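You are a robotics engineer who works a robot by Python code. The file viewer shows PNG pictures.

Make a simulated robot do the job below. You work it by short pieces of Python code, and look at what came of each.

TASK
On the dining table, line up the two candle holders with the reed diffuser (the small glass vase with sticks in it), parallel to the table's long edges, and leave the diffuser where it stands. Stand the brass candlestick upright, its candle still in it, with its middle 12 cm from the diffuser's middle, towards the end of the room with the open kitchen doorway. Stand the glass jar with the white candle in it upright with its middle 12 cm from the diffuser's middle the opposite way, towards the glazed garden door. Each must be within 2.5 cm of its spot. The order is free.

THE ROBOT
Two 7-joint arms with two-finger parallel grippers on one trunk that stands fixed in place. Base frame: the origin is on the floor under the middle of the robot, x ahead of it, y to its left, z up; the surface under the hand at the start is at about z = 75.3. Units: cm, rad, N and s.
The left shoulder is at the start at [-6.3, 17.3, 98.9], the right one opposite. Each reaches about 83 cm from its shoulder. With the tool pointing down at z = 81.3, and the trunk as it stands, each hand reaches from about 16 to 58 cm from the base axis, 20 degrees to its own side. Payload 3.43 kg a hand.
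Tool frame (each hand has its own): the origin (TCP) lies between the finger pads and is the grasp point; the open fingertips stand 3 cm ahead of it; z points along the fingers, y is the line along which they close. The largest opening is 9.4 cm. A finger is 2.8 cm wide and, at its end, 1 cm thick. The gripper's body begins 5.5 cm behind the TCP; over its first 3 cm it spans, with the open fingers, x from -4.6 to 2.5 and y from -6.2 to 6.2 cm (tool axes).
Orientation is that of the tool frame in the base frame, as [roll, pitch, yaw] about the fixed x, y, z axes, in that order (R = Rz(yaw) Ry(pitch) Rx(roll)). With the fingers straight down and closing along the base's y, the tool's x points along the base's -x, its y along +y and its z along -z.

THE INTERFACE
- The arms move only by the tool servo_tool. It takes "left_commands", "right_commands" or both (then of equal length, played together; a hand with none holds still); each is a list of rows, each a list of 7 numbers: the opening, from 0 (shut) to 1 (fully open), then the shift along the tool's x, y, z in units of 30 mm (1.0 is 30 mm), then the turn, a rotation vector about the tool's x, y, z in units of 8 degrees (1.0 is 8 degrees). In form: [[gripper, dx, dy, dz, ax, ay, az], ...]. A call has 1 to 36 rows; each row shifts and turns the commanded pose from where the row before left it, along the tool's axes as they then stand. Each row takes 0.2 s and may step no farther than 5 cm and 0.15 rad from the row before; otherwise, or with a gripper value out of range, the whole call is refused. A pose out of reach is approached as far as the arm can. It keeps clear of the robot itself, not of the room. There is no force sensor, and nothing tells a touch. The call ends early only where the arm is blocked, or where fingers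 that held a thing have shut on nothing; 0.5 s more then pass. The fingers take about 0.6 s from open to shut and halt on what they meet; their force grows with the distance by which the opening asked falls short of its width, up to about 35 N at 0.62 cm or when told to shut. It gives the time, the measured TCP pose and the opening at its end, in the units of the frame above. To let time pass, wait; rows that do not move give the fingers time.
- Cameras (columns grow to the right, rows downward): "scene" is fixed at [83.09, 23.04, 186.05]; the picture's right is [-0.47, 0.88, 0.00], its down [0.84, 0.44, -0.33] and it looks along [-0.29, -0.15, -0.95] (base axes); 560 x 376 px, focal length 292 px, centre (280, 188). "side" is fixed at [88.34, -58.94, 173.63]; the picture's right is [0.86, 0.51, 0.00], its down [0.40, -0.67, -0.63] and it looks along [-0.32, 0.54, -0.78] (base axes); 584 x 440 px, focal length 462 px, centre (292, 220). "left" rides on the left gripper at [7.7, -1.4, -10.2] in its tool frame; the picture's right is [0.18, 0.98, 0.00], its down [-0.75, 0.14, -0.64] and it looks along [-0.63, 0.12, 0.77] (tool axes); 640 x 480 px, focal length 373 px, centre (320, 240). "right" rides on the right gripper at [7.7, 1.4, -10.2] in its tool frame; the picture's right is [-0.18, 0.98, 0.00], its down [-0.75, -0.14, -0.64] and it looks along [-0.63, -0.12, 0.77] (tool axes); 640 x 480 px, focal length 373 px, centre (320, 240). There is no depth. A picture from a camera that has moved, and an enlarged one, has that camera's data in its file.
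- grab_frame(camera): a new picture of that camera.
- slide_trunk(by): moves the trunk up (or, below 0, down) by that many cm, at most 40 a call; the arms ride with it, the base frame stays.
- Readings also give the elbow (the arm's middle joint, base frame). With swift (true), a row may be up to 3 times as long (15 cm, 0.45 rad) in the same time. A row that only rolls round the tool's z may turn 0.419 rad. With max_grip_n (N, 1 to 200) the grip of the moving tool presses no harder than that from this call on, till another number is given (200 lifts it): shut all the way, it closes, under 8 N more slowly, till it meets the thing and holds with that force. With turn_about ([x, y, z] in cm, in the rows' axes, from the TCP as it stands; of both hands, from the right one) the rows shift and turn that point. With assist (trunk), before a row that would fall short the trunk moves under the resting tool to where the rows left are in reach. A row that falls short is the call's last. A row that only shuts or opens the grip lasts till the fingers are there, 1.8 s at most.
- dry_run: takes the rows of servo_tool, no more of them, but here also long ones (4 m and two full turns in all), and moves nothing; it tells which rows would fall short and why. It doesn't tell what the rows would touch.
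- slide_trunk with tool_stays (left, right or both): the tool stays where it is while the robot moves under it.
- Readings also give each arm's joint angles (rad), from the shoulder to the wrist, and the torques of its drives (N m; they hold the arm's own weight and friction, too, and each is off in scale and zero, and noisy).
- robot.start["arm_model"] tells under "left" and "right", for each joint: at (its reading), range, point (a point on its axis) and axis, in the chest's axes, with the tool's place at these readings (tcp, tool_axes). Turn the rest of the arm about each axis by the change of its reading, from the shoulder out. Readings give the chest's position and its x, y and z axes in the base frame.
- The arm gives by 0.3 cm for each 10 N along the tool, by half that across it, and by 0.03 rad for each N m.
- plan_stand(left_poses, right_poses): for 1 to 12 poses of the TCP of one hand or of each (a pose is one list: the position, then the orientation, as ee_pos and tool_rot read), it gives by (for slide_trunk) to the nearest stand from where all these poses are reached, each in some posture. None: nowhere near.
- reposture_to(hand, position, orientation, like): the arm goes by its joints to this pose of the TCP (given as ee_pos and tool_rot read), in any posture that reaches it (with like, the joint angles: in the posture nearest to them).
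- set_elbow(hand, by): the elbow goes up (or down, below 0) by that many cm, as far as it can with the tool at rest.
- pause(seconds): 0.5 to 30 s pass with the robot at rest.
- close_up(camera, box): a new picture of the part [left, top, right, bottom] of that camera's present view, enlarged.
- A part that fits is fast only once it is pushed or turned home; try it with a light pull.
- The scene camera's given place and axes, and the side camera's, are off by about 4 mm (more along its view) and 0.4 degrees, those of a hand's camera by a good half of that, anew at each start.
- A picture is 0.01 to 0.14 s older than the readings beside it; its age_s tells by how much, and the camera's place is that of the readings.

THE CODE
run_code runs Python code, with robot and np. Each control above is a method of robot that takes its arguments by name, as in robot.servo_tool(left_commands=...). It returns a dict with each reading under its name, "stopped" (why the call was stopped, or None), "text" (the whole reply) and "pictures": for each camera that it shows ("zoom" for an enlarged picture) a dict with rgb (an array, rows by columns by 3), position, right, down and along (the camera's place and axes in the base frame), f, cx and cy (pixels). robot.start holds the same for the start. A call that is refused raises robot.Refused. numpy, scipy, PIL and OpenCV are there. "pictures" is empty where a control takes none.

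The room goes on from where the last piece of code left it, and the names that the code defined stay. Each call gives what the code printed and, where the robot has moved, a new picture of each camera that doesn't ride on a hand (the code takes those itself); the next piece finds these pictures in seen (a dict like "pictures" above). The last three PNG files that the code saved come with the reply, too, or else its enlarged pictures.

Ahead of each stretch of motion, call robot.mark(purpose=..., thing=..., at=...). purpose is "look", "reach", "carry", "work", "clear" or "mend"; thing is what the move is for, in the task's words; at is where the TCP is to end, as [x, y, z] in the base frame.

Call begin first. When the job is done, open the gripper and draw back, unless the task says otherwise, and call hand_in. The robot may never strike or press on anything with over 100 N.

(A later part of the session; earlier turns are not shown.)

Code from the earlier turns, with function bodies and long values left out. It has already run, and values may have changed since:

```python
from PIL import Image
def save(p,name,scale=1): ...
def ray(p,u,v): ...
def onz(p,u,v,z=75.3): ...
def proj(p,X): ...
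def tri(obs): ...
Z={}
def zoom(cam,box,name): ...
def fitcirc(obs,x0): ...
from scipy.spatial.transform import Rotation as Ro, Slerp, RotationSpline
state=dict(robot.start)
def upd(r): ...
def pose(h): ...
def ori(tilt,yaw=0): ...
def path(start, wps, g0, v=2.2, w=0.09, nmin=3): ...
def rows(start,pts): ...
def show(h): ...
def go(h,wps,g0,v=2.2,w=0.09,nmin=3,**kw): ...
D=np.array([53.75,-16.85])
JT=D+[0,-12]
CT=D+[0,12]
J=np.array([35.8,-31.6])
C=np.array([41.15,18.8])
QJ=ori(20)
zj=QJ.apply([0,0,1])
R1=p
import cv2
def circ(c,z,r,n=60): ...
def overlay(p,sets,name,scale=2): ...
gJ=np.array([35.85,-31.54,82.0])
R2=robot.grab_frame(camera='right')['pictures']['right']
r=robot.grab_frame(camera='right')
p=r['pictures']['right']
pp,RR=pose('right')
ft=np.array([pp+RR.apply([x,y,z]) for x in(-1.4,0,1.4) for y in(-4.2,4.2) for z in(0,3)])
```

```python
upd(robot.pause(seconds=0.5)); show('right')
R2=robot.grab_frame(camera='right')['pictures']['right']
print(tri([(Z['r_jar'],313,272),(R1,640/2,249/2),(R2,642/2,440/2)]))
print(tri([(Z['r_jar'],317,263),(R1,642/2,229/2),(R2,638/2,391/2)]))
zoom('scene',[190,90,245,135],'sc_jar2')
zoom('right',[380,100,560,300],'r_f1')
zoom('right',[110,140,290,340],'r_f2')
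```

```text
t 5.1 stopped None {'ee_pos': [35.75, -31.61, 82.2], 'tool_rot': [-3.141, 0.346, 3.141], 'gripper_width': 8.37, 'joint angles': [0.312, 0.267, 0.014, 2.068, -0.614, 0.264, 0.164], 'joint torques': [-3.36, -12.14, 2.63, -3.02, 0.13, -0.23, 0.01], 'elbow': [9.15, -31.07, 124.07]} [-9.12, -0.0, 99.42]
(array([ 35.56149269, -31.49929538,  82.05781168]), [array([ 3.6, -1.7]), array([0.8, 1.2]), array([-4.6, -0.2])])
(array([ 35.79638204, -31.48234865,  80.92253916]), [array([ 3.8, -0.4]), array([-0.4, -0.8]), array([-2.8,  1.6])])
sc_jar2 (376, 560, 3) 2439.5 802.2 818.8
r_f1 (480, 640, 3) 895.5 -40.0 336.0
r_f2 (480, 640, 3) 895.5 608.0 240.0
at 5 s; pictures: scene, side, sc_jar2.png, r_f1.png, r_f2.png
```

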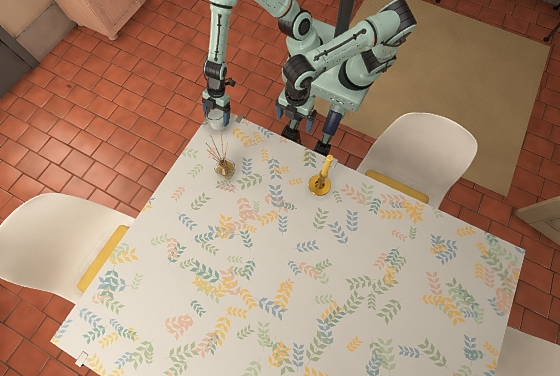

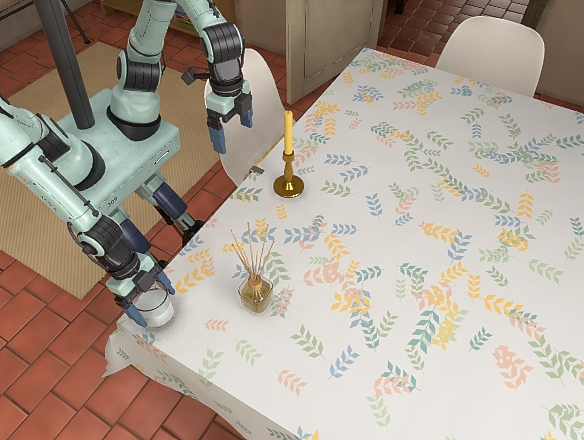

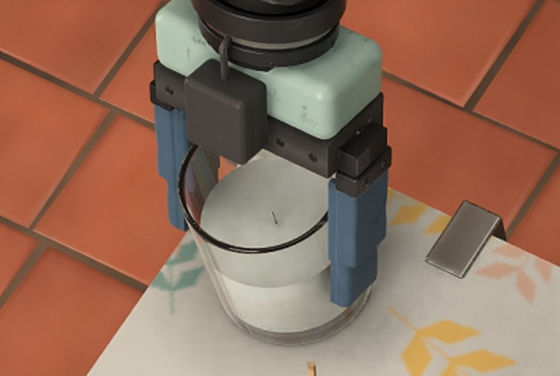

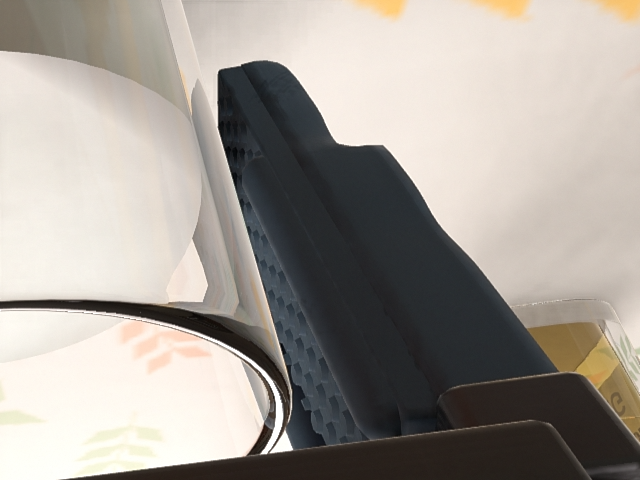

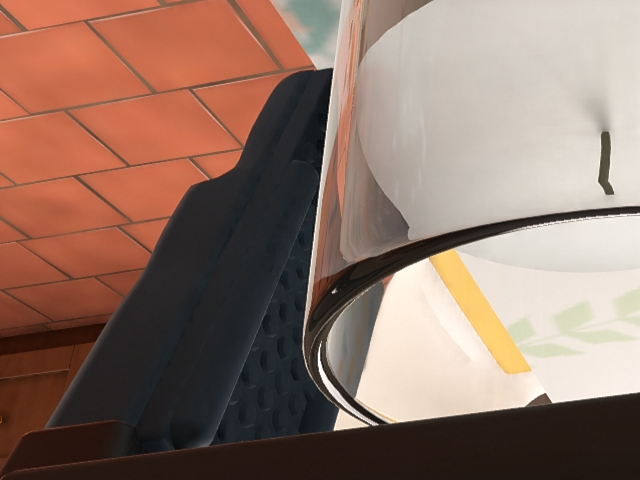

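```python
pJ,_=pose('right'); tJ=np.r_[JT+[-0.1,0],pJ[2]]
robot.mark(purpose='carry',thing='glass jar with the white candle',at=[float(a) for a in tJ])
go('right',[(pJ+[0,0,1.2],QJ,0),(pJ+[1.2,0.2,3],QJ,0)],0,v=1.2)
R3=robot.grab_frame(camera='right')['pictures']['right']
Image.fromarray(np.hstack([R2['rgb'],R3['rgb']])).save('r3.png')
zoom('side',[85,235,205,345],'sd_jar3')
```

```text
5 rows
t 6.6 stopped None {'ee_pos': [37.05, -31.34, 85.02], 'tool_rot': [3.136, 0.353, 3.14], 'gripper_width': 8.37, 'joint angles': [0.34, 0.225, 0.086, 2.012, -0.525, 0.363, 0.087], 'joint torques': [-2.66, -15.22, 3.1, -5.37, 0.08, -0.64, -0.08], 'elbow': [7.96, -30.69, 124.82]} [-9.11, 0.01, 99.42]
sd_jar3 (440, 584, 3) 1846.9 880.0 -60.0
at 7 s; pictures: scene, side, r3.png, sd_jar3.png
```

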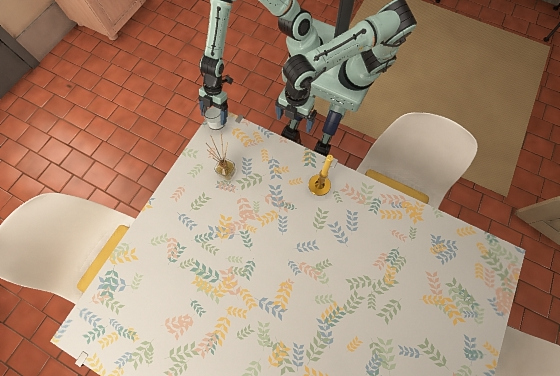

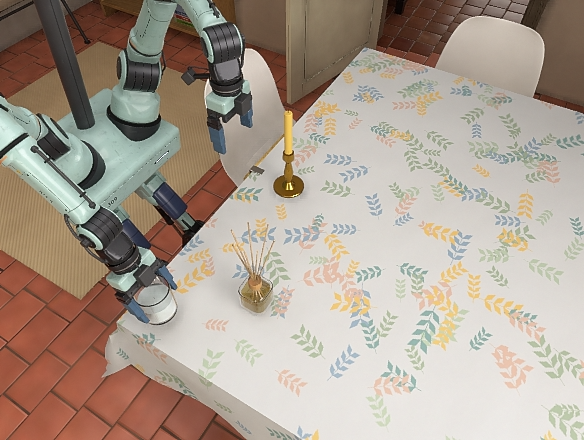

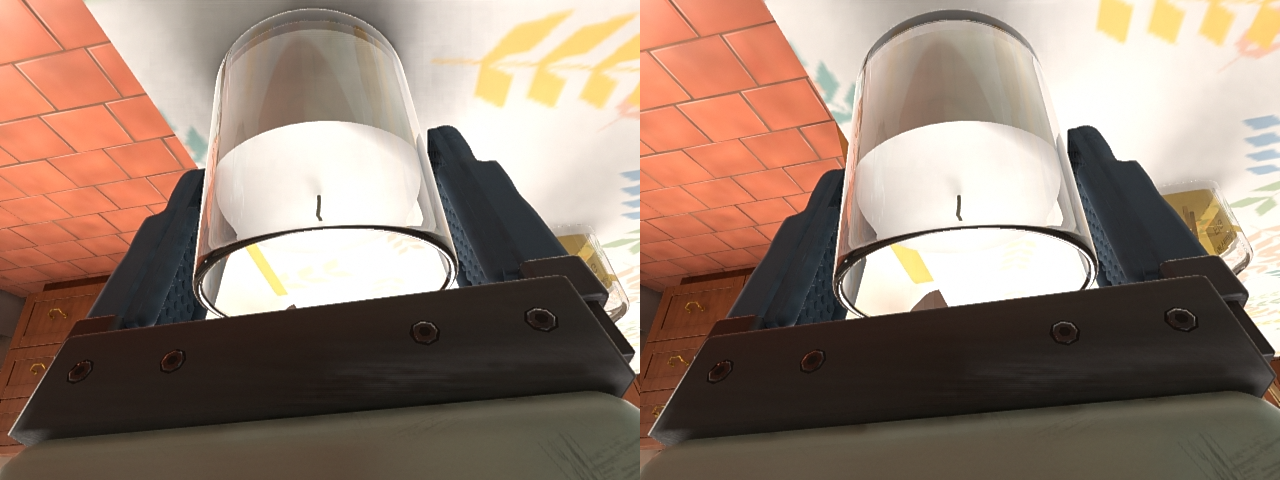

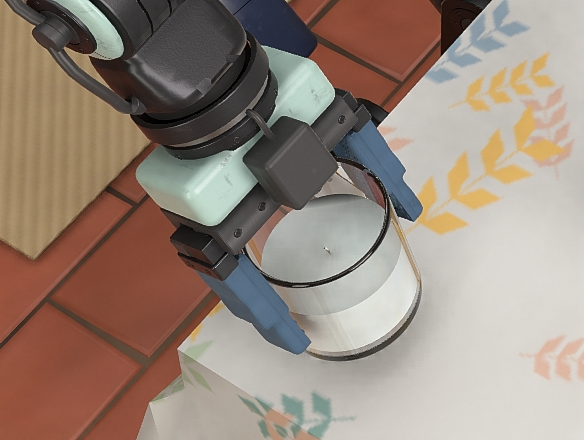

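```python
go('right',[(np.array([46,-30.0,85.6]),QJ,0),(tJ+[-1.2,-0.15,2.4],QJ,0),(tJ+[0,0,0.8],QJ,0),(tJ+[0,0,-0.1],QJ,0)],0,v=1.7)
R4=robot.grab_frame(camera='right')['pictures']['right']
Image.fromarray(np.hstack([R2['rgb'],R4['rgb']])).save('r4.png')
zoom('side',[140,215,300,375],'sd_jar4')
zoom('scene',[160,100,260,200],'sc_jar4')
```

```text
13 rows
t 9.6 stopped None {'ee_pos': [53.67, -28.64, 82.04], 'tool_rot': [-3.139, 0.356, 3.141], 'gripper_width': 8.37, 'joint angles': [0.194, 0.709, 0.105, 1.274, -0.515, 0.651, 0.106], 'joint torques': [-4.97, -17.16, 2.67, -5.56, 0.15, -0.18, -0.06], 'elbow': [19.81, -28.95, 114.35]} [-9.11, 0.01, 99.43]
sd_jar4 (440, 584, 3) 1269.7 490.0 13.8
sc_jar4 (376, 560, 3) 1097.8 543.2 330.9
at 10 s; pictures: scene, side, r4.png, sd_jar4.png, sc_jar4.png
```

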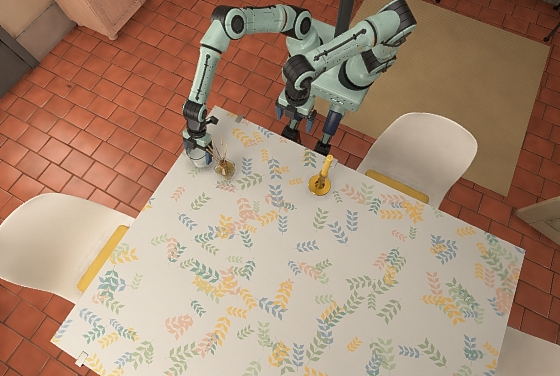

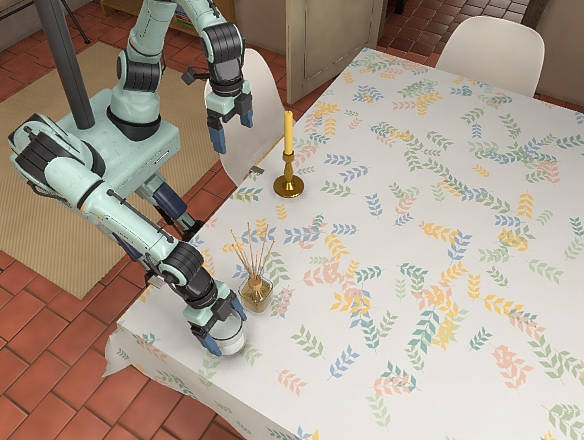

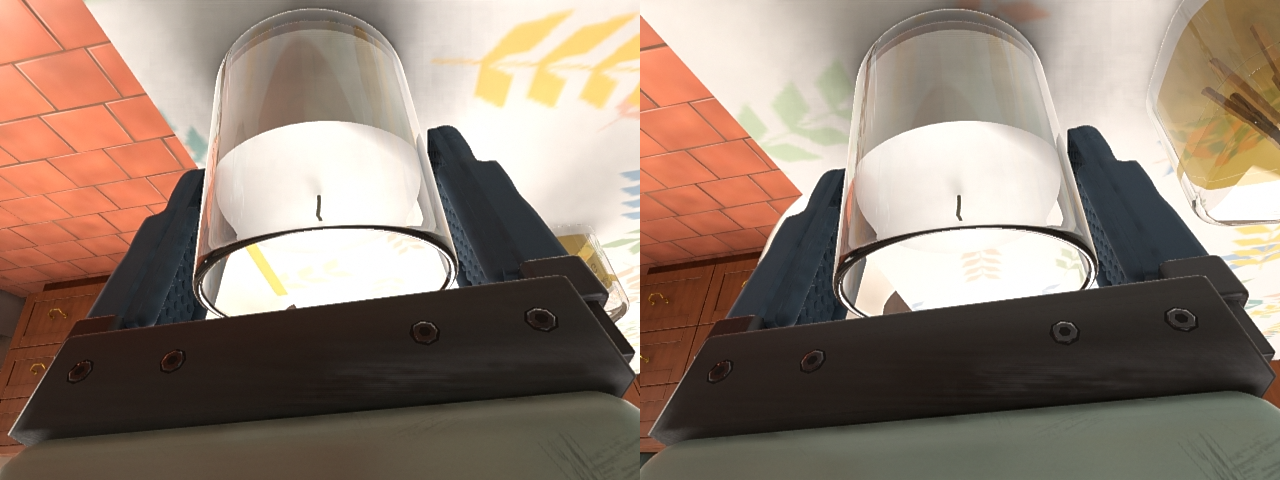

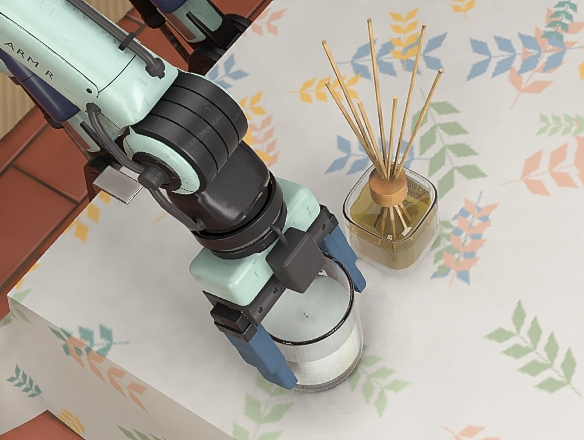

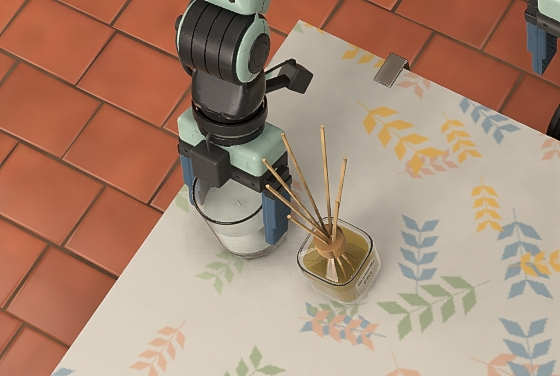

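```python
p0,Q0=pose('right'); endR=np.array([42.0,-31.0,97.0])
robot.mark(purpose='clear',thing='glass jar with the white candle',at=[float(a) for a in endR])
upd(robot.servo_tool(right_commands=[[1,0,0,0,0,0,0]])); show('right')
if state['right_gripper_width']>9.1:
    p0,Q0=pose('right')
    go('right',[(p0-4*zj,QJ,1),(p0-8*zj,QJ,1),(endR,QJ,1)],1,v=2.2)
zoom('side',[170,220,310,370],'sd_jar5')
zoom('scene',[170,125,250,190],'sc_jar5')
R5=robot.grab_frame(camera='right')['pictures']['right']
overlay(R5,[(circ(JT,84.4,4.0),(0,255,0)),(circ(JT,75.3,4.0),(0,0,255)),(circ(D,75.3,3.5),(255,0,0))],'r5.png')
```

```text
t 10.1 stopped None {'ee_pos': [53.7, -28.54, 81.94], 'tool_rot': [-3.135, 0.349, -3.14], 'gripper_width': 9.4, 'joint angles': [0.19, 0.714, 0.099, 1.269, -0.517, 0.658, 0.108], 'joint torques': [-4.76, -17.46, 2.8, -5.74, -0.01, -0.29, -0.07], 'elbow': [19.99, -28.9, 114.68]} [-9.13, 0.02, 99.42]
12 rows
t 13.0 stopped None {'ee_pos': [41.87, -31.16, 96.93], 'tool_rot': [3.141, 0.348, -3.135], 'gripper_width': 9.4, 'joint angles': [0.255, 0.164, 0.141, 1.676, -0.377, 0.78, -0.021], 'joint torques': [-3.26, -13.02, 2.51, -5.88, 0.07, -0.31, -0.07], 'elbow': [6.67, -29.82, 126.22]} [-9.14, 0.02, 99.42]
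sd_jar5 (440, 584, 3) 1354.4 444.5 0.0
sc_jar5 (376, 560, 3) 1688.9 684.9 364.4
at 13 s; pictures: scene, side, sd_jar5.png, sc_jar5.png, r5.png
```

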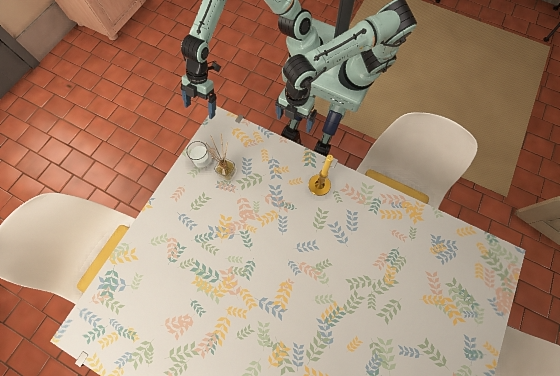

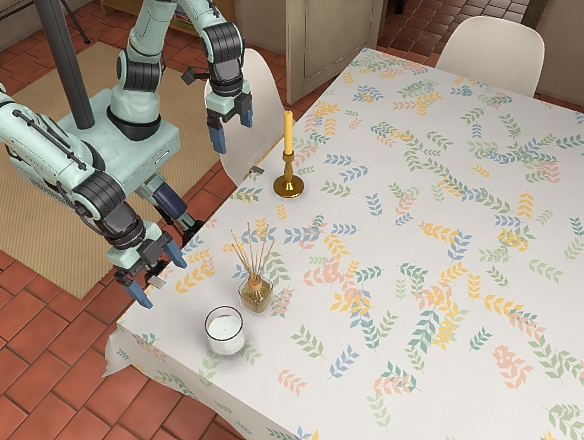

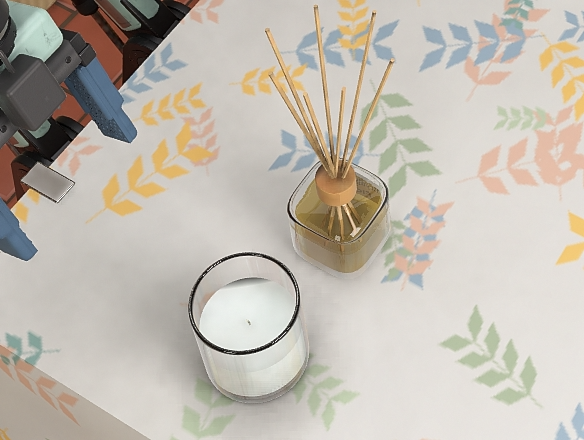

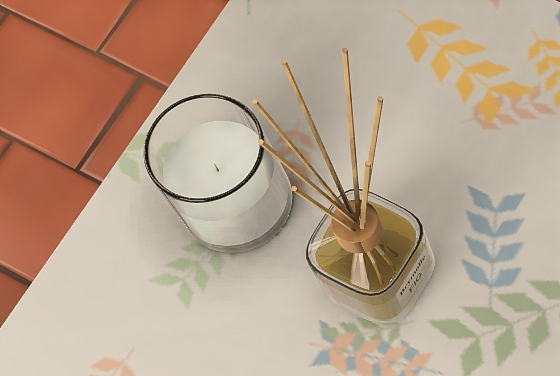

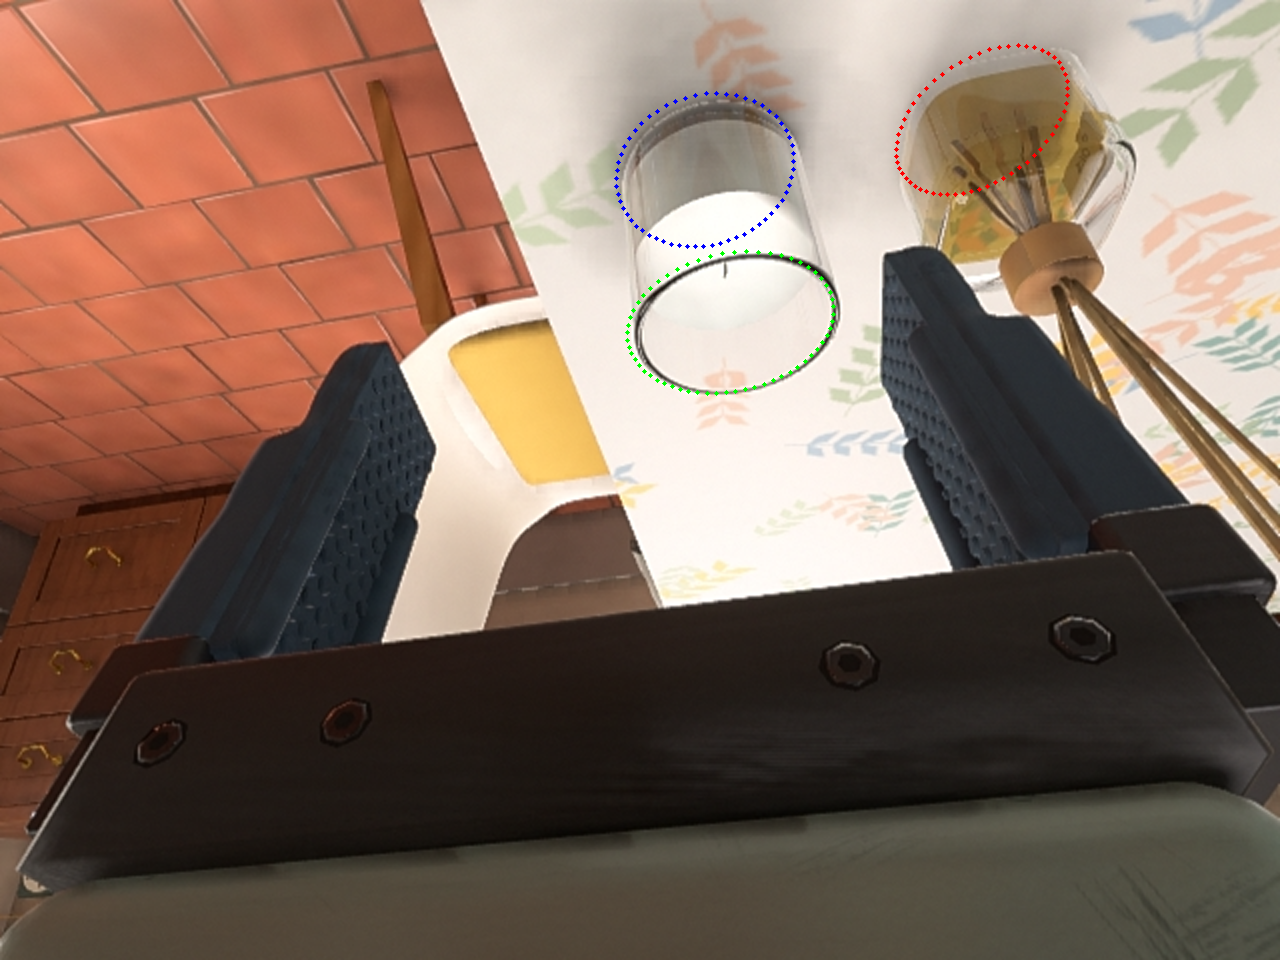

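```python
QC=ori(72,35); zc=QC.apply([0,0,1]); gC=np.r_[C,87.7]
def hand_pts(g):
    w=g*4.7; P=[]
    for s in(-1,1):
        for z in np.linspace(-5.5,3,8):
            for x in(-1.4,1.4):
                for y in(w,w+1.5): P.append([x,s*y,z])
    for z in(-5.5,-8.5,-12):
        for x in(-4.6,0,2.5):
            for y in np.linspace(-6.2,6.2,9): P.append([x,y,z])
    for dx in(-2.5,2.5):
        for dz in(-2.5,2.5): P.append([7.7+dx,-1.4,-10.2+dz])
    return np.array(P)
wps=[(np.array([34.2,10.0,95.5]),ori(52,25),0.8),(gC-8*zc,QC,0.75)]
st=pose('left'); pts=path(st,wps,1,v=2.4,w=0.11)
for q,Q,g in pts:
    H=q+Q.apply(hand_pts(g)); m=H[:,2]<104
    print(np.round(q,1),round(np.linalg.norm(H[m,:2]-C,axis=1).min(),1) if m.any() else None,round(H[:,2].min(),1))
Q1=ori(72,0); tC=np.r_[CT,87.7]
print(robot.dry_run(left_commands=rows(st,pts+[(gC,QC,.75),(gC+[0,0,3.5],QC,0),(tC+[0,0,3.5],Q1,0),(tC,Q1,0),(tC-12*Q1.apply([0,0,1]),Q1,.75)]))['text'])
```

```text
[ 36.    3.7 105.8] 9.6 102.7
[ 35.6   4.  105.2] 9.5 101.9
[ 35.3   4.5 104.2] 9.3 100.7
[ 35.    5.  103.1] 9.0 99.6
[ 34.7   5.6 102. ] 8.6 98.4
[ 34.5   6.3 100.9] 8.2 97.3
[34.4  7.1 99.7] 7.8 96.2
[34.3  7.9 98.5] 7.5 95.1
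[34.2  8.8 97.2] 7.1 94.0
[34.2  9.7 96. ] 6.9 92.9
[34.2 10.6 94.7] 6.6 90.6
[34.4 11.8 93.3] 6.1 88.1
[34.6 13.  91.8] 5.7 85.5
[34.8 14.  90.7] 5.6 83.7
[34.9 14.4 90.2] 5.6 82.9
every row is in reach
at 13 s; pictures: scene, side
```

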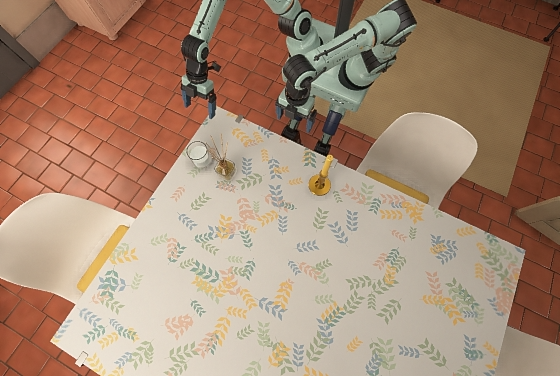

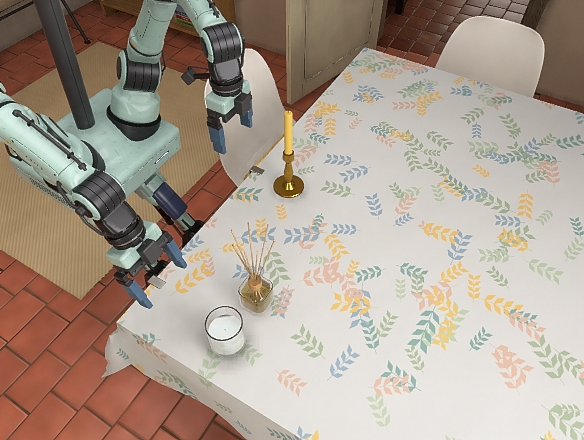

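```python
robot.mark(purpose='reach',thing='brass candlestick',at=[float(a) for a in gC])
go('left',wps,1,v=2.4,w=0.11)
L1=robot.grab_frame(camera='left')['pictures']['left']
pp,RR=pose('left'); w=state['left_gripper_width']/2
ft=np.array([pp+RR.apply([x,y,z]) for x in(-1.4,0,1.4) for y in(-w,w) for z in(0,3)])
overlay(L1,[(circ(C,89,1.5,24),(0,255,0)),(circ(C,86.7,1.65,24),(0,0,255)),(circ(C,82,1.35,24),(0,255,255)),(ft,(255,0,0))],'l1.png')
```

```text
15 rows
t 16.5 stopped None {'ee_pos': [34.79, 14.44, 90.16], 'tool_rot': [-3.13, 1.255, -2.524], 'gripper_width': 7.05, 'joint angles': [-0.812, 0.593, -0.346, 2.41, -1.988, 1.337, 2.871], 'joint torques': [-4.86, -10.26, 0.05, -2.36, -0.26, 0.89, 0.01], 'elbow': [13.24, 12.52, 124.49]} [-9.13, 0.02, 99.42]
at 17 s; pictures: scene, side, l1.png
```

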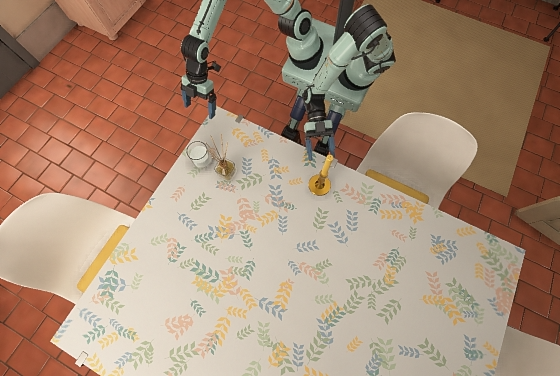

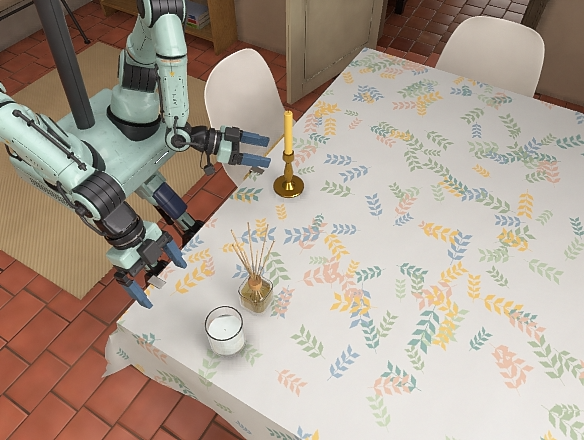

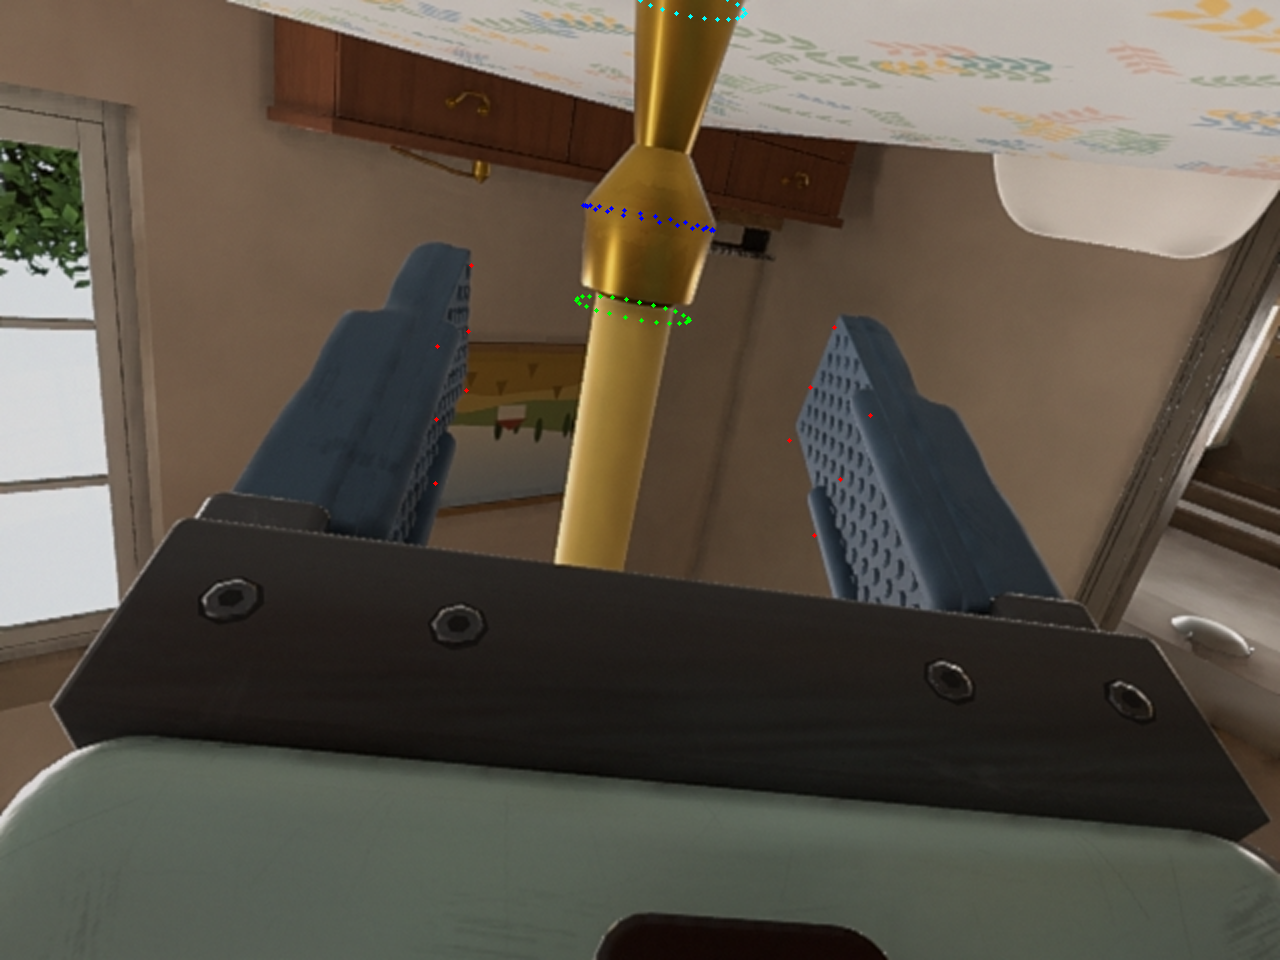

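```python
gC=np.r_[C,87.55]
st=pose('left'); dr=robot.dry_run(left_commands=rows(st,path(st,[(gC,QC,0.7)],0.75,v=1.8)))['text']; print(dr)
if dr.startswith('every'):
    robot.mark(purpose='reach',thing='brass candlestick',at=[float(a) for a in gC])
    go('left',[(gC,QC,0.7)],0.75,v=1.8)
    L2a=robot.grab_frame(camera='left')['pictures']['left']
    if state['stopped'] is None and np.linalg.norm(pose('left')[0]-gC)<0.5:
        upd(robot.servo_tool(left_commands=[[0,0,0,0,0,0,0]],max_grip_n=25)); show('left')
    L2=robot.grab_frame(camera='left')['pictures']['left']
    Image.fromarray(np.hstack([L2a['rgb'],L2['rgb']])).save('l2.png')
    zoom('side',[225,100,340,205],'sd_cs3')
```

```text
every row is in reach
7 rows
t 18.4 stopped None {'ee_pos': [41.4, 18.77, 87.39], 'tool_rot': [3.129, 1.257, -2.538], 'gripper_width': 6.74, 'joint angles': [-0.66, 0.679, -0.442, 2.236, -2.166, 1.204, 2.873], 'joint torques': [-4.95, -11.26, -0.51, -2.84, -0.33, 0.9, 0.03], 'elbow': [16.44, 13.22, 121.77]} [-9.13, 0.02, 99.41]
t 20.3 stopped None {'ee_pos': [41.25, 18.71, 87.44], 'tool_rot': [3.133, 1.255, -2.536], 'gripper_width': 2.77, 'joint angles': [-0.66, 0.677, -0.44, 2.239, -2.168, 1.206, 2.875], 'joint torques': [-5.36, -11.62, -0.48, -2.68, -0.34, 1.02, 0.07], 'elbow': [16.44, 13.22, 121.77]} [-9.13, 0.02, 99.41]
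sd_cs3 (440, 584, 3) 1934.8 331.8 502.9
at 20 s; pictures: scene, side, l2.png, sd_cs3.png
```

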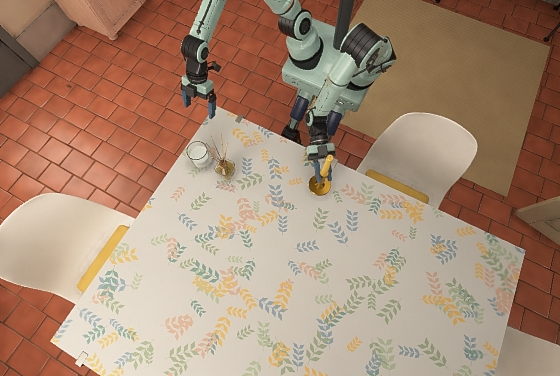

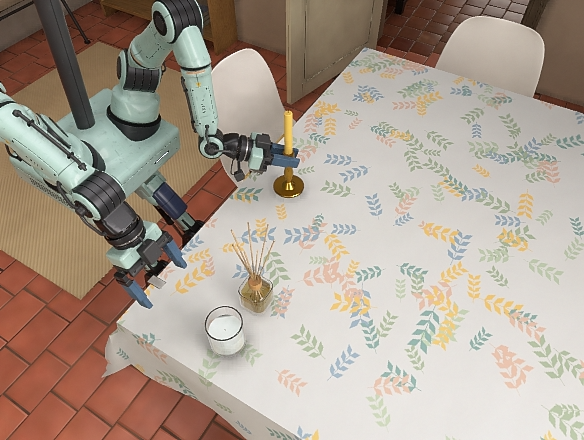

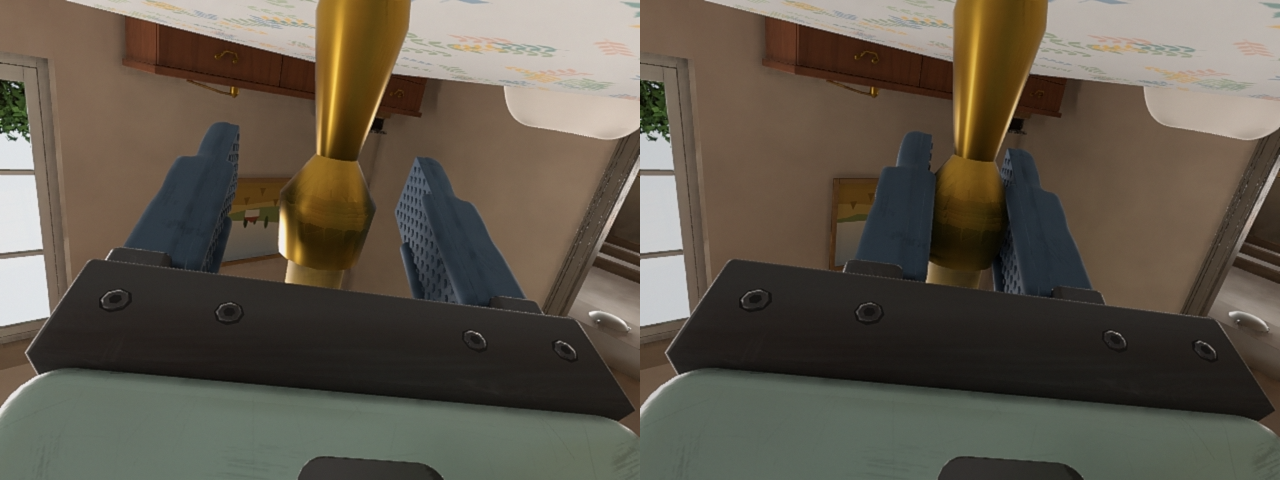

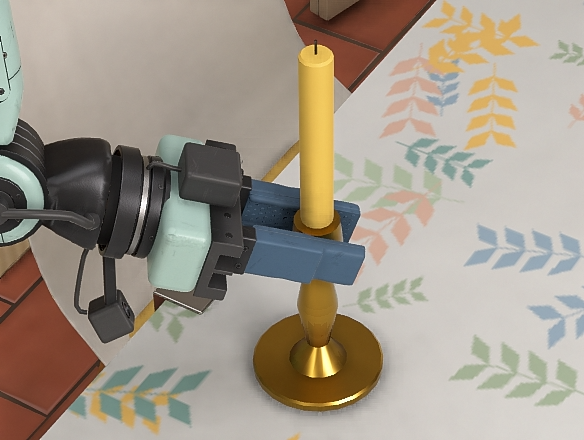

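```python
pC,QC0=pose('left')
def yawed(d): return Ro.from_euler('z',d,degrees=True)*QC0
tC=np.r_[CT,pC[2]]
w1=[(pC+[0,0,1.2],QC0,0),(pC+[0.7,-1.0,3],yawed(-1),0)]
w2=[(np.array([48.5,6.5,pC[2]+3.4]),yawed(-19),0),(tC+[-0.4,1.4,2.5],yawed(-35),0),(tC+[0,0,0.9],yawed(-35),0),(tC+[0,0,-0.1],yawed(-35),0)]
st=pose('left'); dr=robot.dry_run(left_commands=rows(st,path(st,w1+w2,0,v=1.7)))['text']; print(dr)
if dr.startswith('every'):
    robot.mark(purpose='carry',thing='brass candlestick',at=[float(a) for a in tC])
    go('left',w1,0,v=1.2)
    L3=robot.grab_frame(camera='left')['pictures']['left']
    Image.fromarray(np.hstack([L2['rgb'],L3['rgb']])).save('l3.png')
    zoom('side',[225,95,340,205],'sd_cs4')
```

```text
every row is in reach
5 rows
t 21.8 stopped None {'ee_pos': [41.93, 17.92, 90.37], 'tool_rot': [3.131, 1.259, -2.554], 'gripper_width': 2.77, 'joint angles': [-0.698, 0.599, -0.435, 2.227, -2.133, 1.185, 2.772], 'joint torques': [-5.94, -13.05, -0.31, -3.89, -0.73, 1.66, 0.03], 'elbow': [14.46, 14.26, 123.31]} [-9.12, 0.03, 99.41]
sd_cs4 (440, 584, 3) 1846.9 330.0 500.0
at 22 s; pictures: scene, side, l3.png, sd_cs4.png
```

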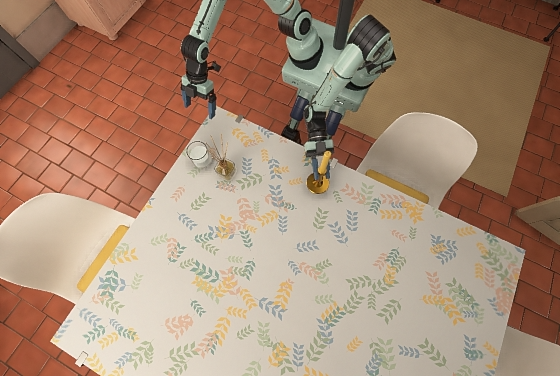

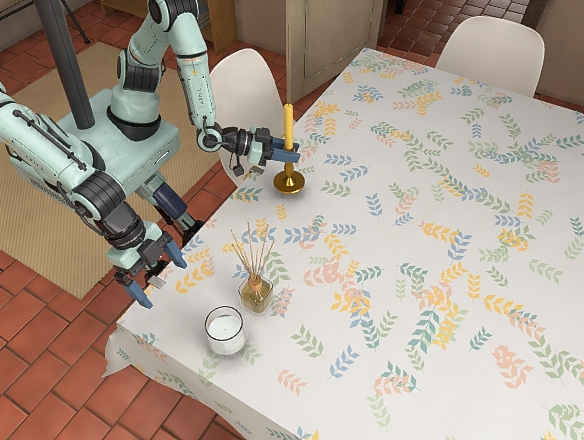

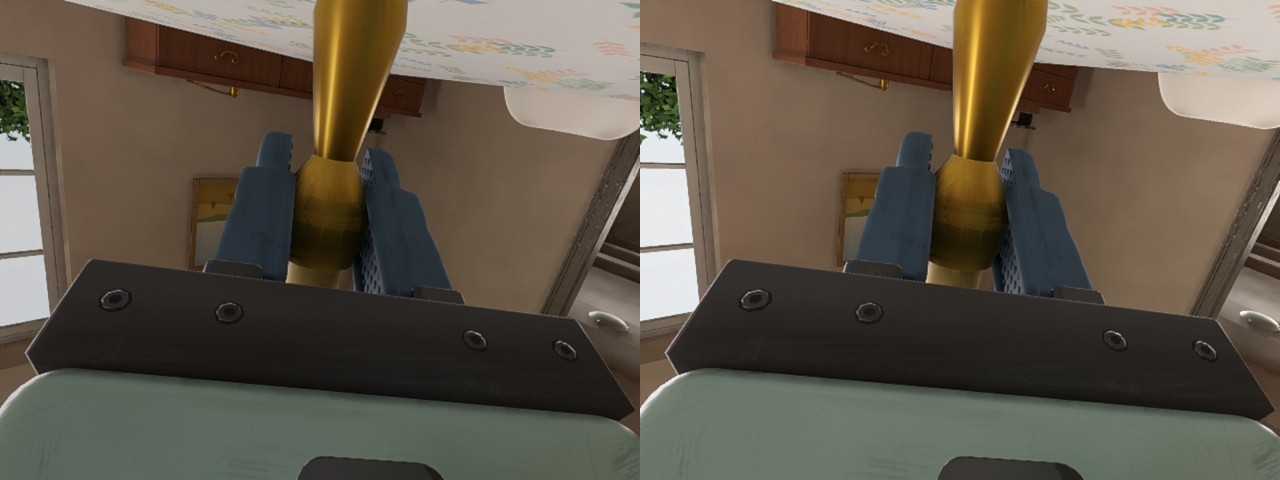

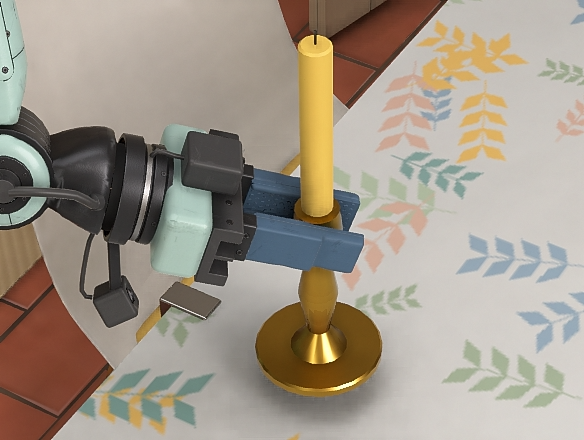

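```python
QE=yawed(-28)
w2=[(np.array([48.5,6.5,pC[2]+3.4]),yawed(-16),0),(tC+[-0.4,1.4,2.5],QE,0),(tC+[0,0,0.9],QE,0),(tC+[0,0,-0.1],QE,0)]
st=pose('left'); dr=robot.dry_run(left_commands=rows(st,path(st,w2,0,v=1.7)+[(tC-13*QE.apply([0,0,1]),QE,0.7)]))['text']; print(dr)
if dr.startswith('every'):
    go('left',w2,0,v=1.7)
    L4=robot.grab_frame(camera='left')['pictures']['left']
    Image.fromarray(np.hstack([L2['rgb'],L4['rgb']])).save('l4.png')
    zoom('side',[190,160,340,320],'sd_cs5')
    zoom('scene',[190,125,290,210],'sc_cs5')
```

```text
every row is in reach
19 rows
t 25.9 stopped None {'ee_pos': [54.04, -5.11, 87.36], 'tool_rot': [3.129, 1.253, -3.028], 'gripper_width': 2.77, 'joint angles': [-0.728, 0.981, -0.295, 1.611, -2.227, 0.894, 2.534], 'joint torques': [-7.58, -19.09, -0.25, -6.21, -0.99, 1.37, 0.09], 'elbow': [18.72, 5.26, 115.79]} [-9.1, 0.01, 99.44]
sd_cs5 (440, 584, 3) 1269.7 366.2 165.0
sc_cs5 (376, 560, 3) 1291.5 456.9 278.7
at 26 s; pictures: scene, side, l4.png, sd_cs5.png, sc_cs5.png
```

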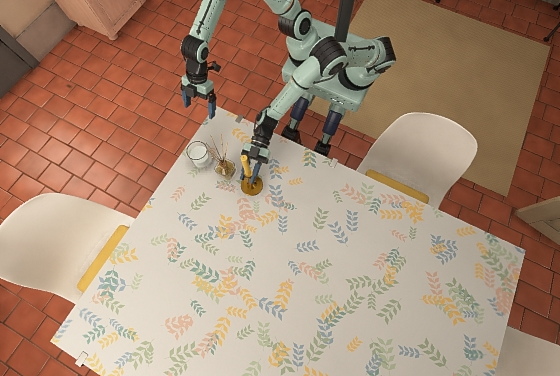

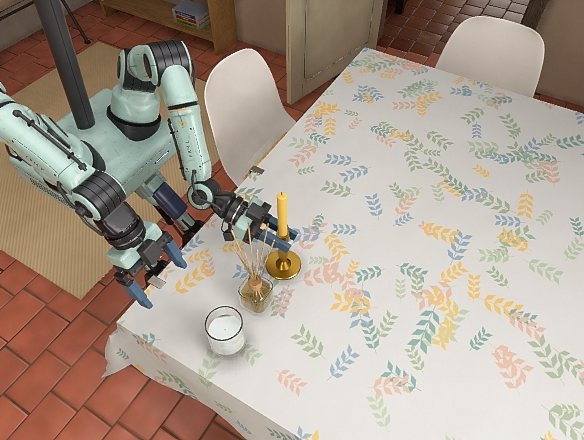

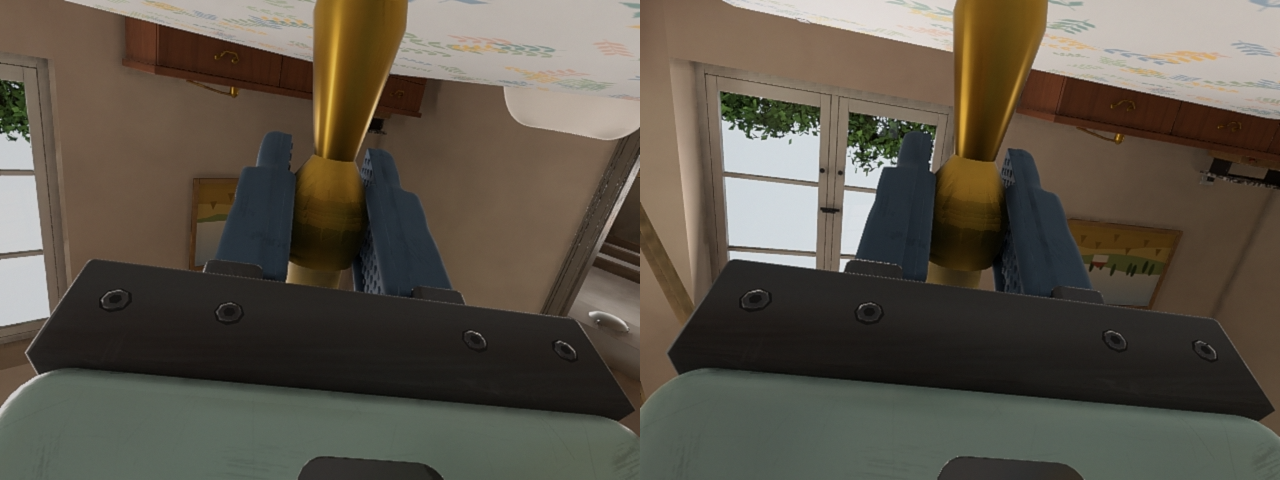

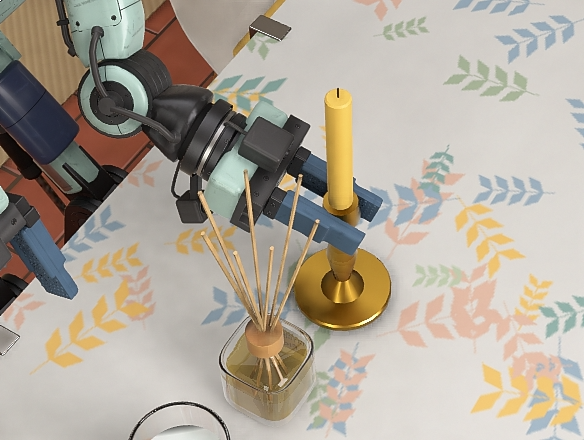

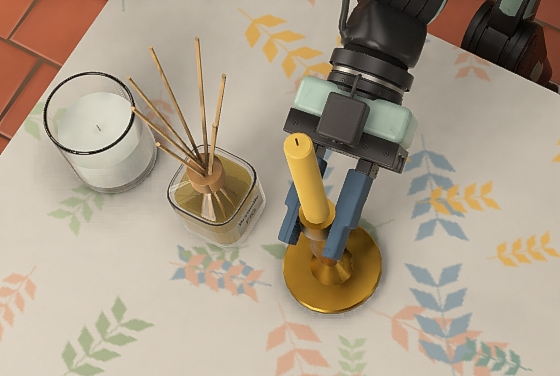

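```python
top,_=tri([(Z['sd_cs5'],338,97),(Z['sc_cs5'],298,146)]); base,_=tri([(Z['sd_cs5'],343,286.5),(Z['sc_cs5'],332,267)])
print(top,base)
if abs(top[2]-102.1)<0.4 and np.linalg.norm(top[:2]-base[:2])<0.7:
    p0,Q0=pose('left'); ze=Q0.apply([0,0,1]); endL=p0-13*ze+[0,1.0,1.5]
    robot.mark(purpose='clear',thing='brass candlestick',at=[float(a) for a in endL])
    upd(robot.servo_tool(left_commands=[[g,0,0,0,0,0,0] for g in(0.33,0.45,0.65)])); show('left')
    if state['left_gripper_width']>5.5:
        p0,Q0=pose('left')
        go('left',[(p0-7*ze,Q0,0.65),(endL,Q0,1.0)],0.65,v=2.0)
zoom('side',[180,175,340,365],'sd_fin')
zoom('scene',[175,130,280,205],'sc_fin')
```

```text
[ 54.08367978  -5.11816597 102.21431201] [54.04877853 -5.09779854 76.26835296]
t 27.1 stopped None {'ee_pos': [53.83, -4.98, 87.56], 'tool_rot': [3.13, 1.255, -3.028], 'gripper_width': 6.09, 'joint angles': [-0.73, 0.979, -0.295, 1.616, -2.231, 0.899, 2.538], 'joint torques': [-7.0, -17.33, -0.17, -4.58, -0.52, 0.8, 0.05], 'elbow': [18.62, 5.52, 116.06]} [-9.12, 0.02, 99.44]
9 rows
t 29.4 stopped None {'ee_pos': [41.81, -5.7, 92.79], 'tool_rot': [3.137, 1.256, -3.029], 'gripper_width': 9.39, 'joint angles': [-0.934, 0.731, -0.244, 2.049, -2.131, 1.11, 2.583], 'joint torques': [-6.01, -13.57, 0.62, -3.71, -0.46, 0.93, 0.02], 'elbow': [12.68, 7.14, 123.04]} [-9.14, 0.02, 99.38]
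sd_fin (440, 584, 3) 1069.2 366.1 104.2
sc_fin (376, 560, 3) 1463.7 543.2 290.8
at 29 s; pictures: scene, side, sd_fin.png, sc_fin.png
```

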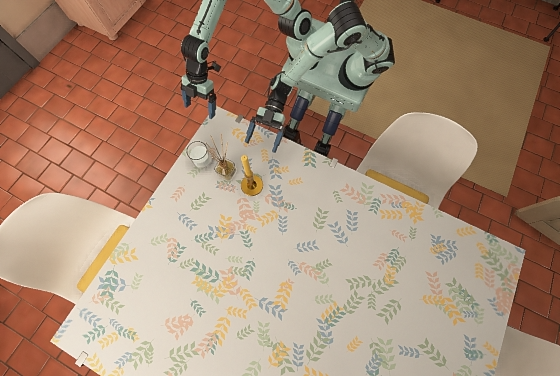

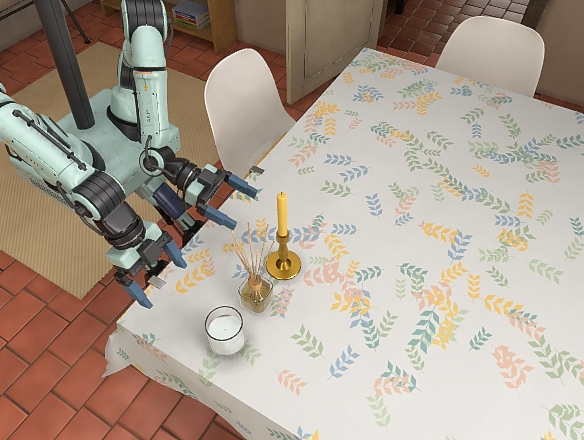

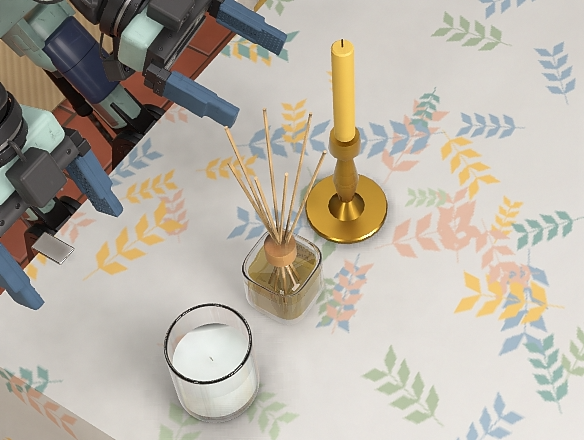

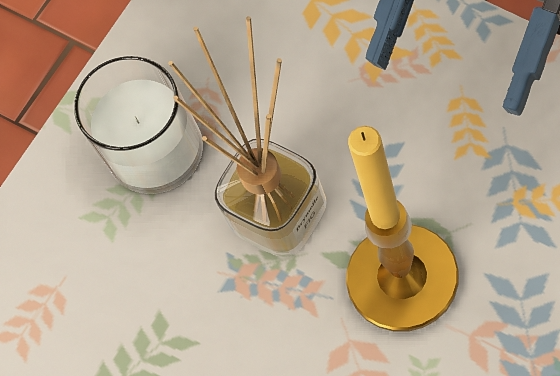

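```python
a,b=Z['sd_fin'],Z['sc_fin']
d,_=tri([(a,280,243),(b,257,165)]); c,_=tri([(a,347,207),(b,402,278)]); ct,_=tri([(a,342,47),(b,364,140)]); j,_=tri([(a,208,343),(b,127,103)])
print('diffuser',d.round(2),'candlestick',c.round(2),'candle top',ct.round(2),'jar rim',j.round(2))
print('candlestick - diffuser',(c-d)[:2].round(2),'jar - diffuser',(j-d)[:2].round(2))
```

```text
diffuser [ 53.77 -16.84  85.18] candlestick [54.07 -5.07 76.17] candle top [ 54.02  -5.1  102.16] jar rim [ 53.77 -28.63  84.54]
candlestick - diffuser [ 0.29 11.76] jar - diffuser [ -0.  -11.8]
at 29 s; pictures: none, as the robot has not moved
```

Request:
hand_in()

```text
Handed in.
```

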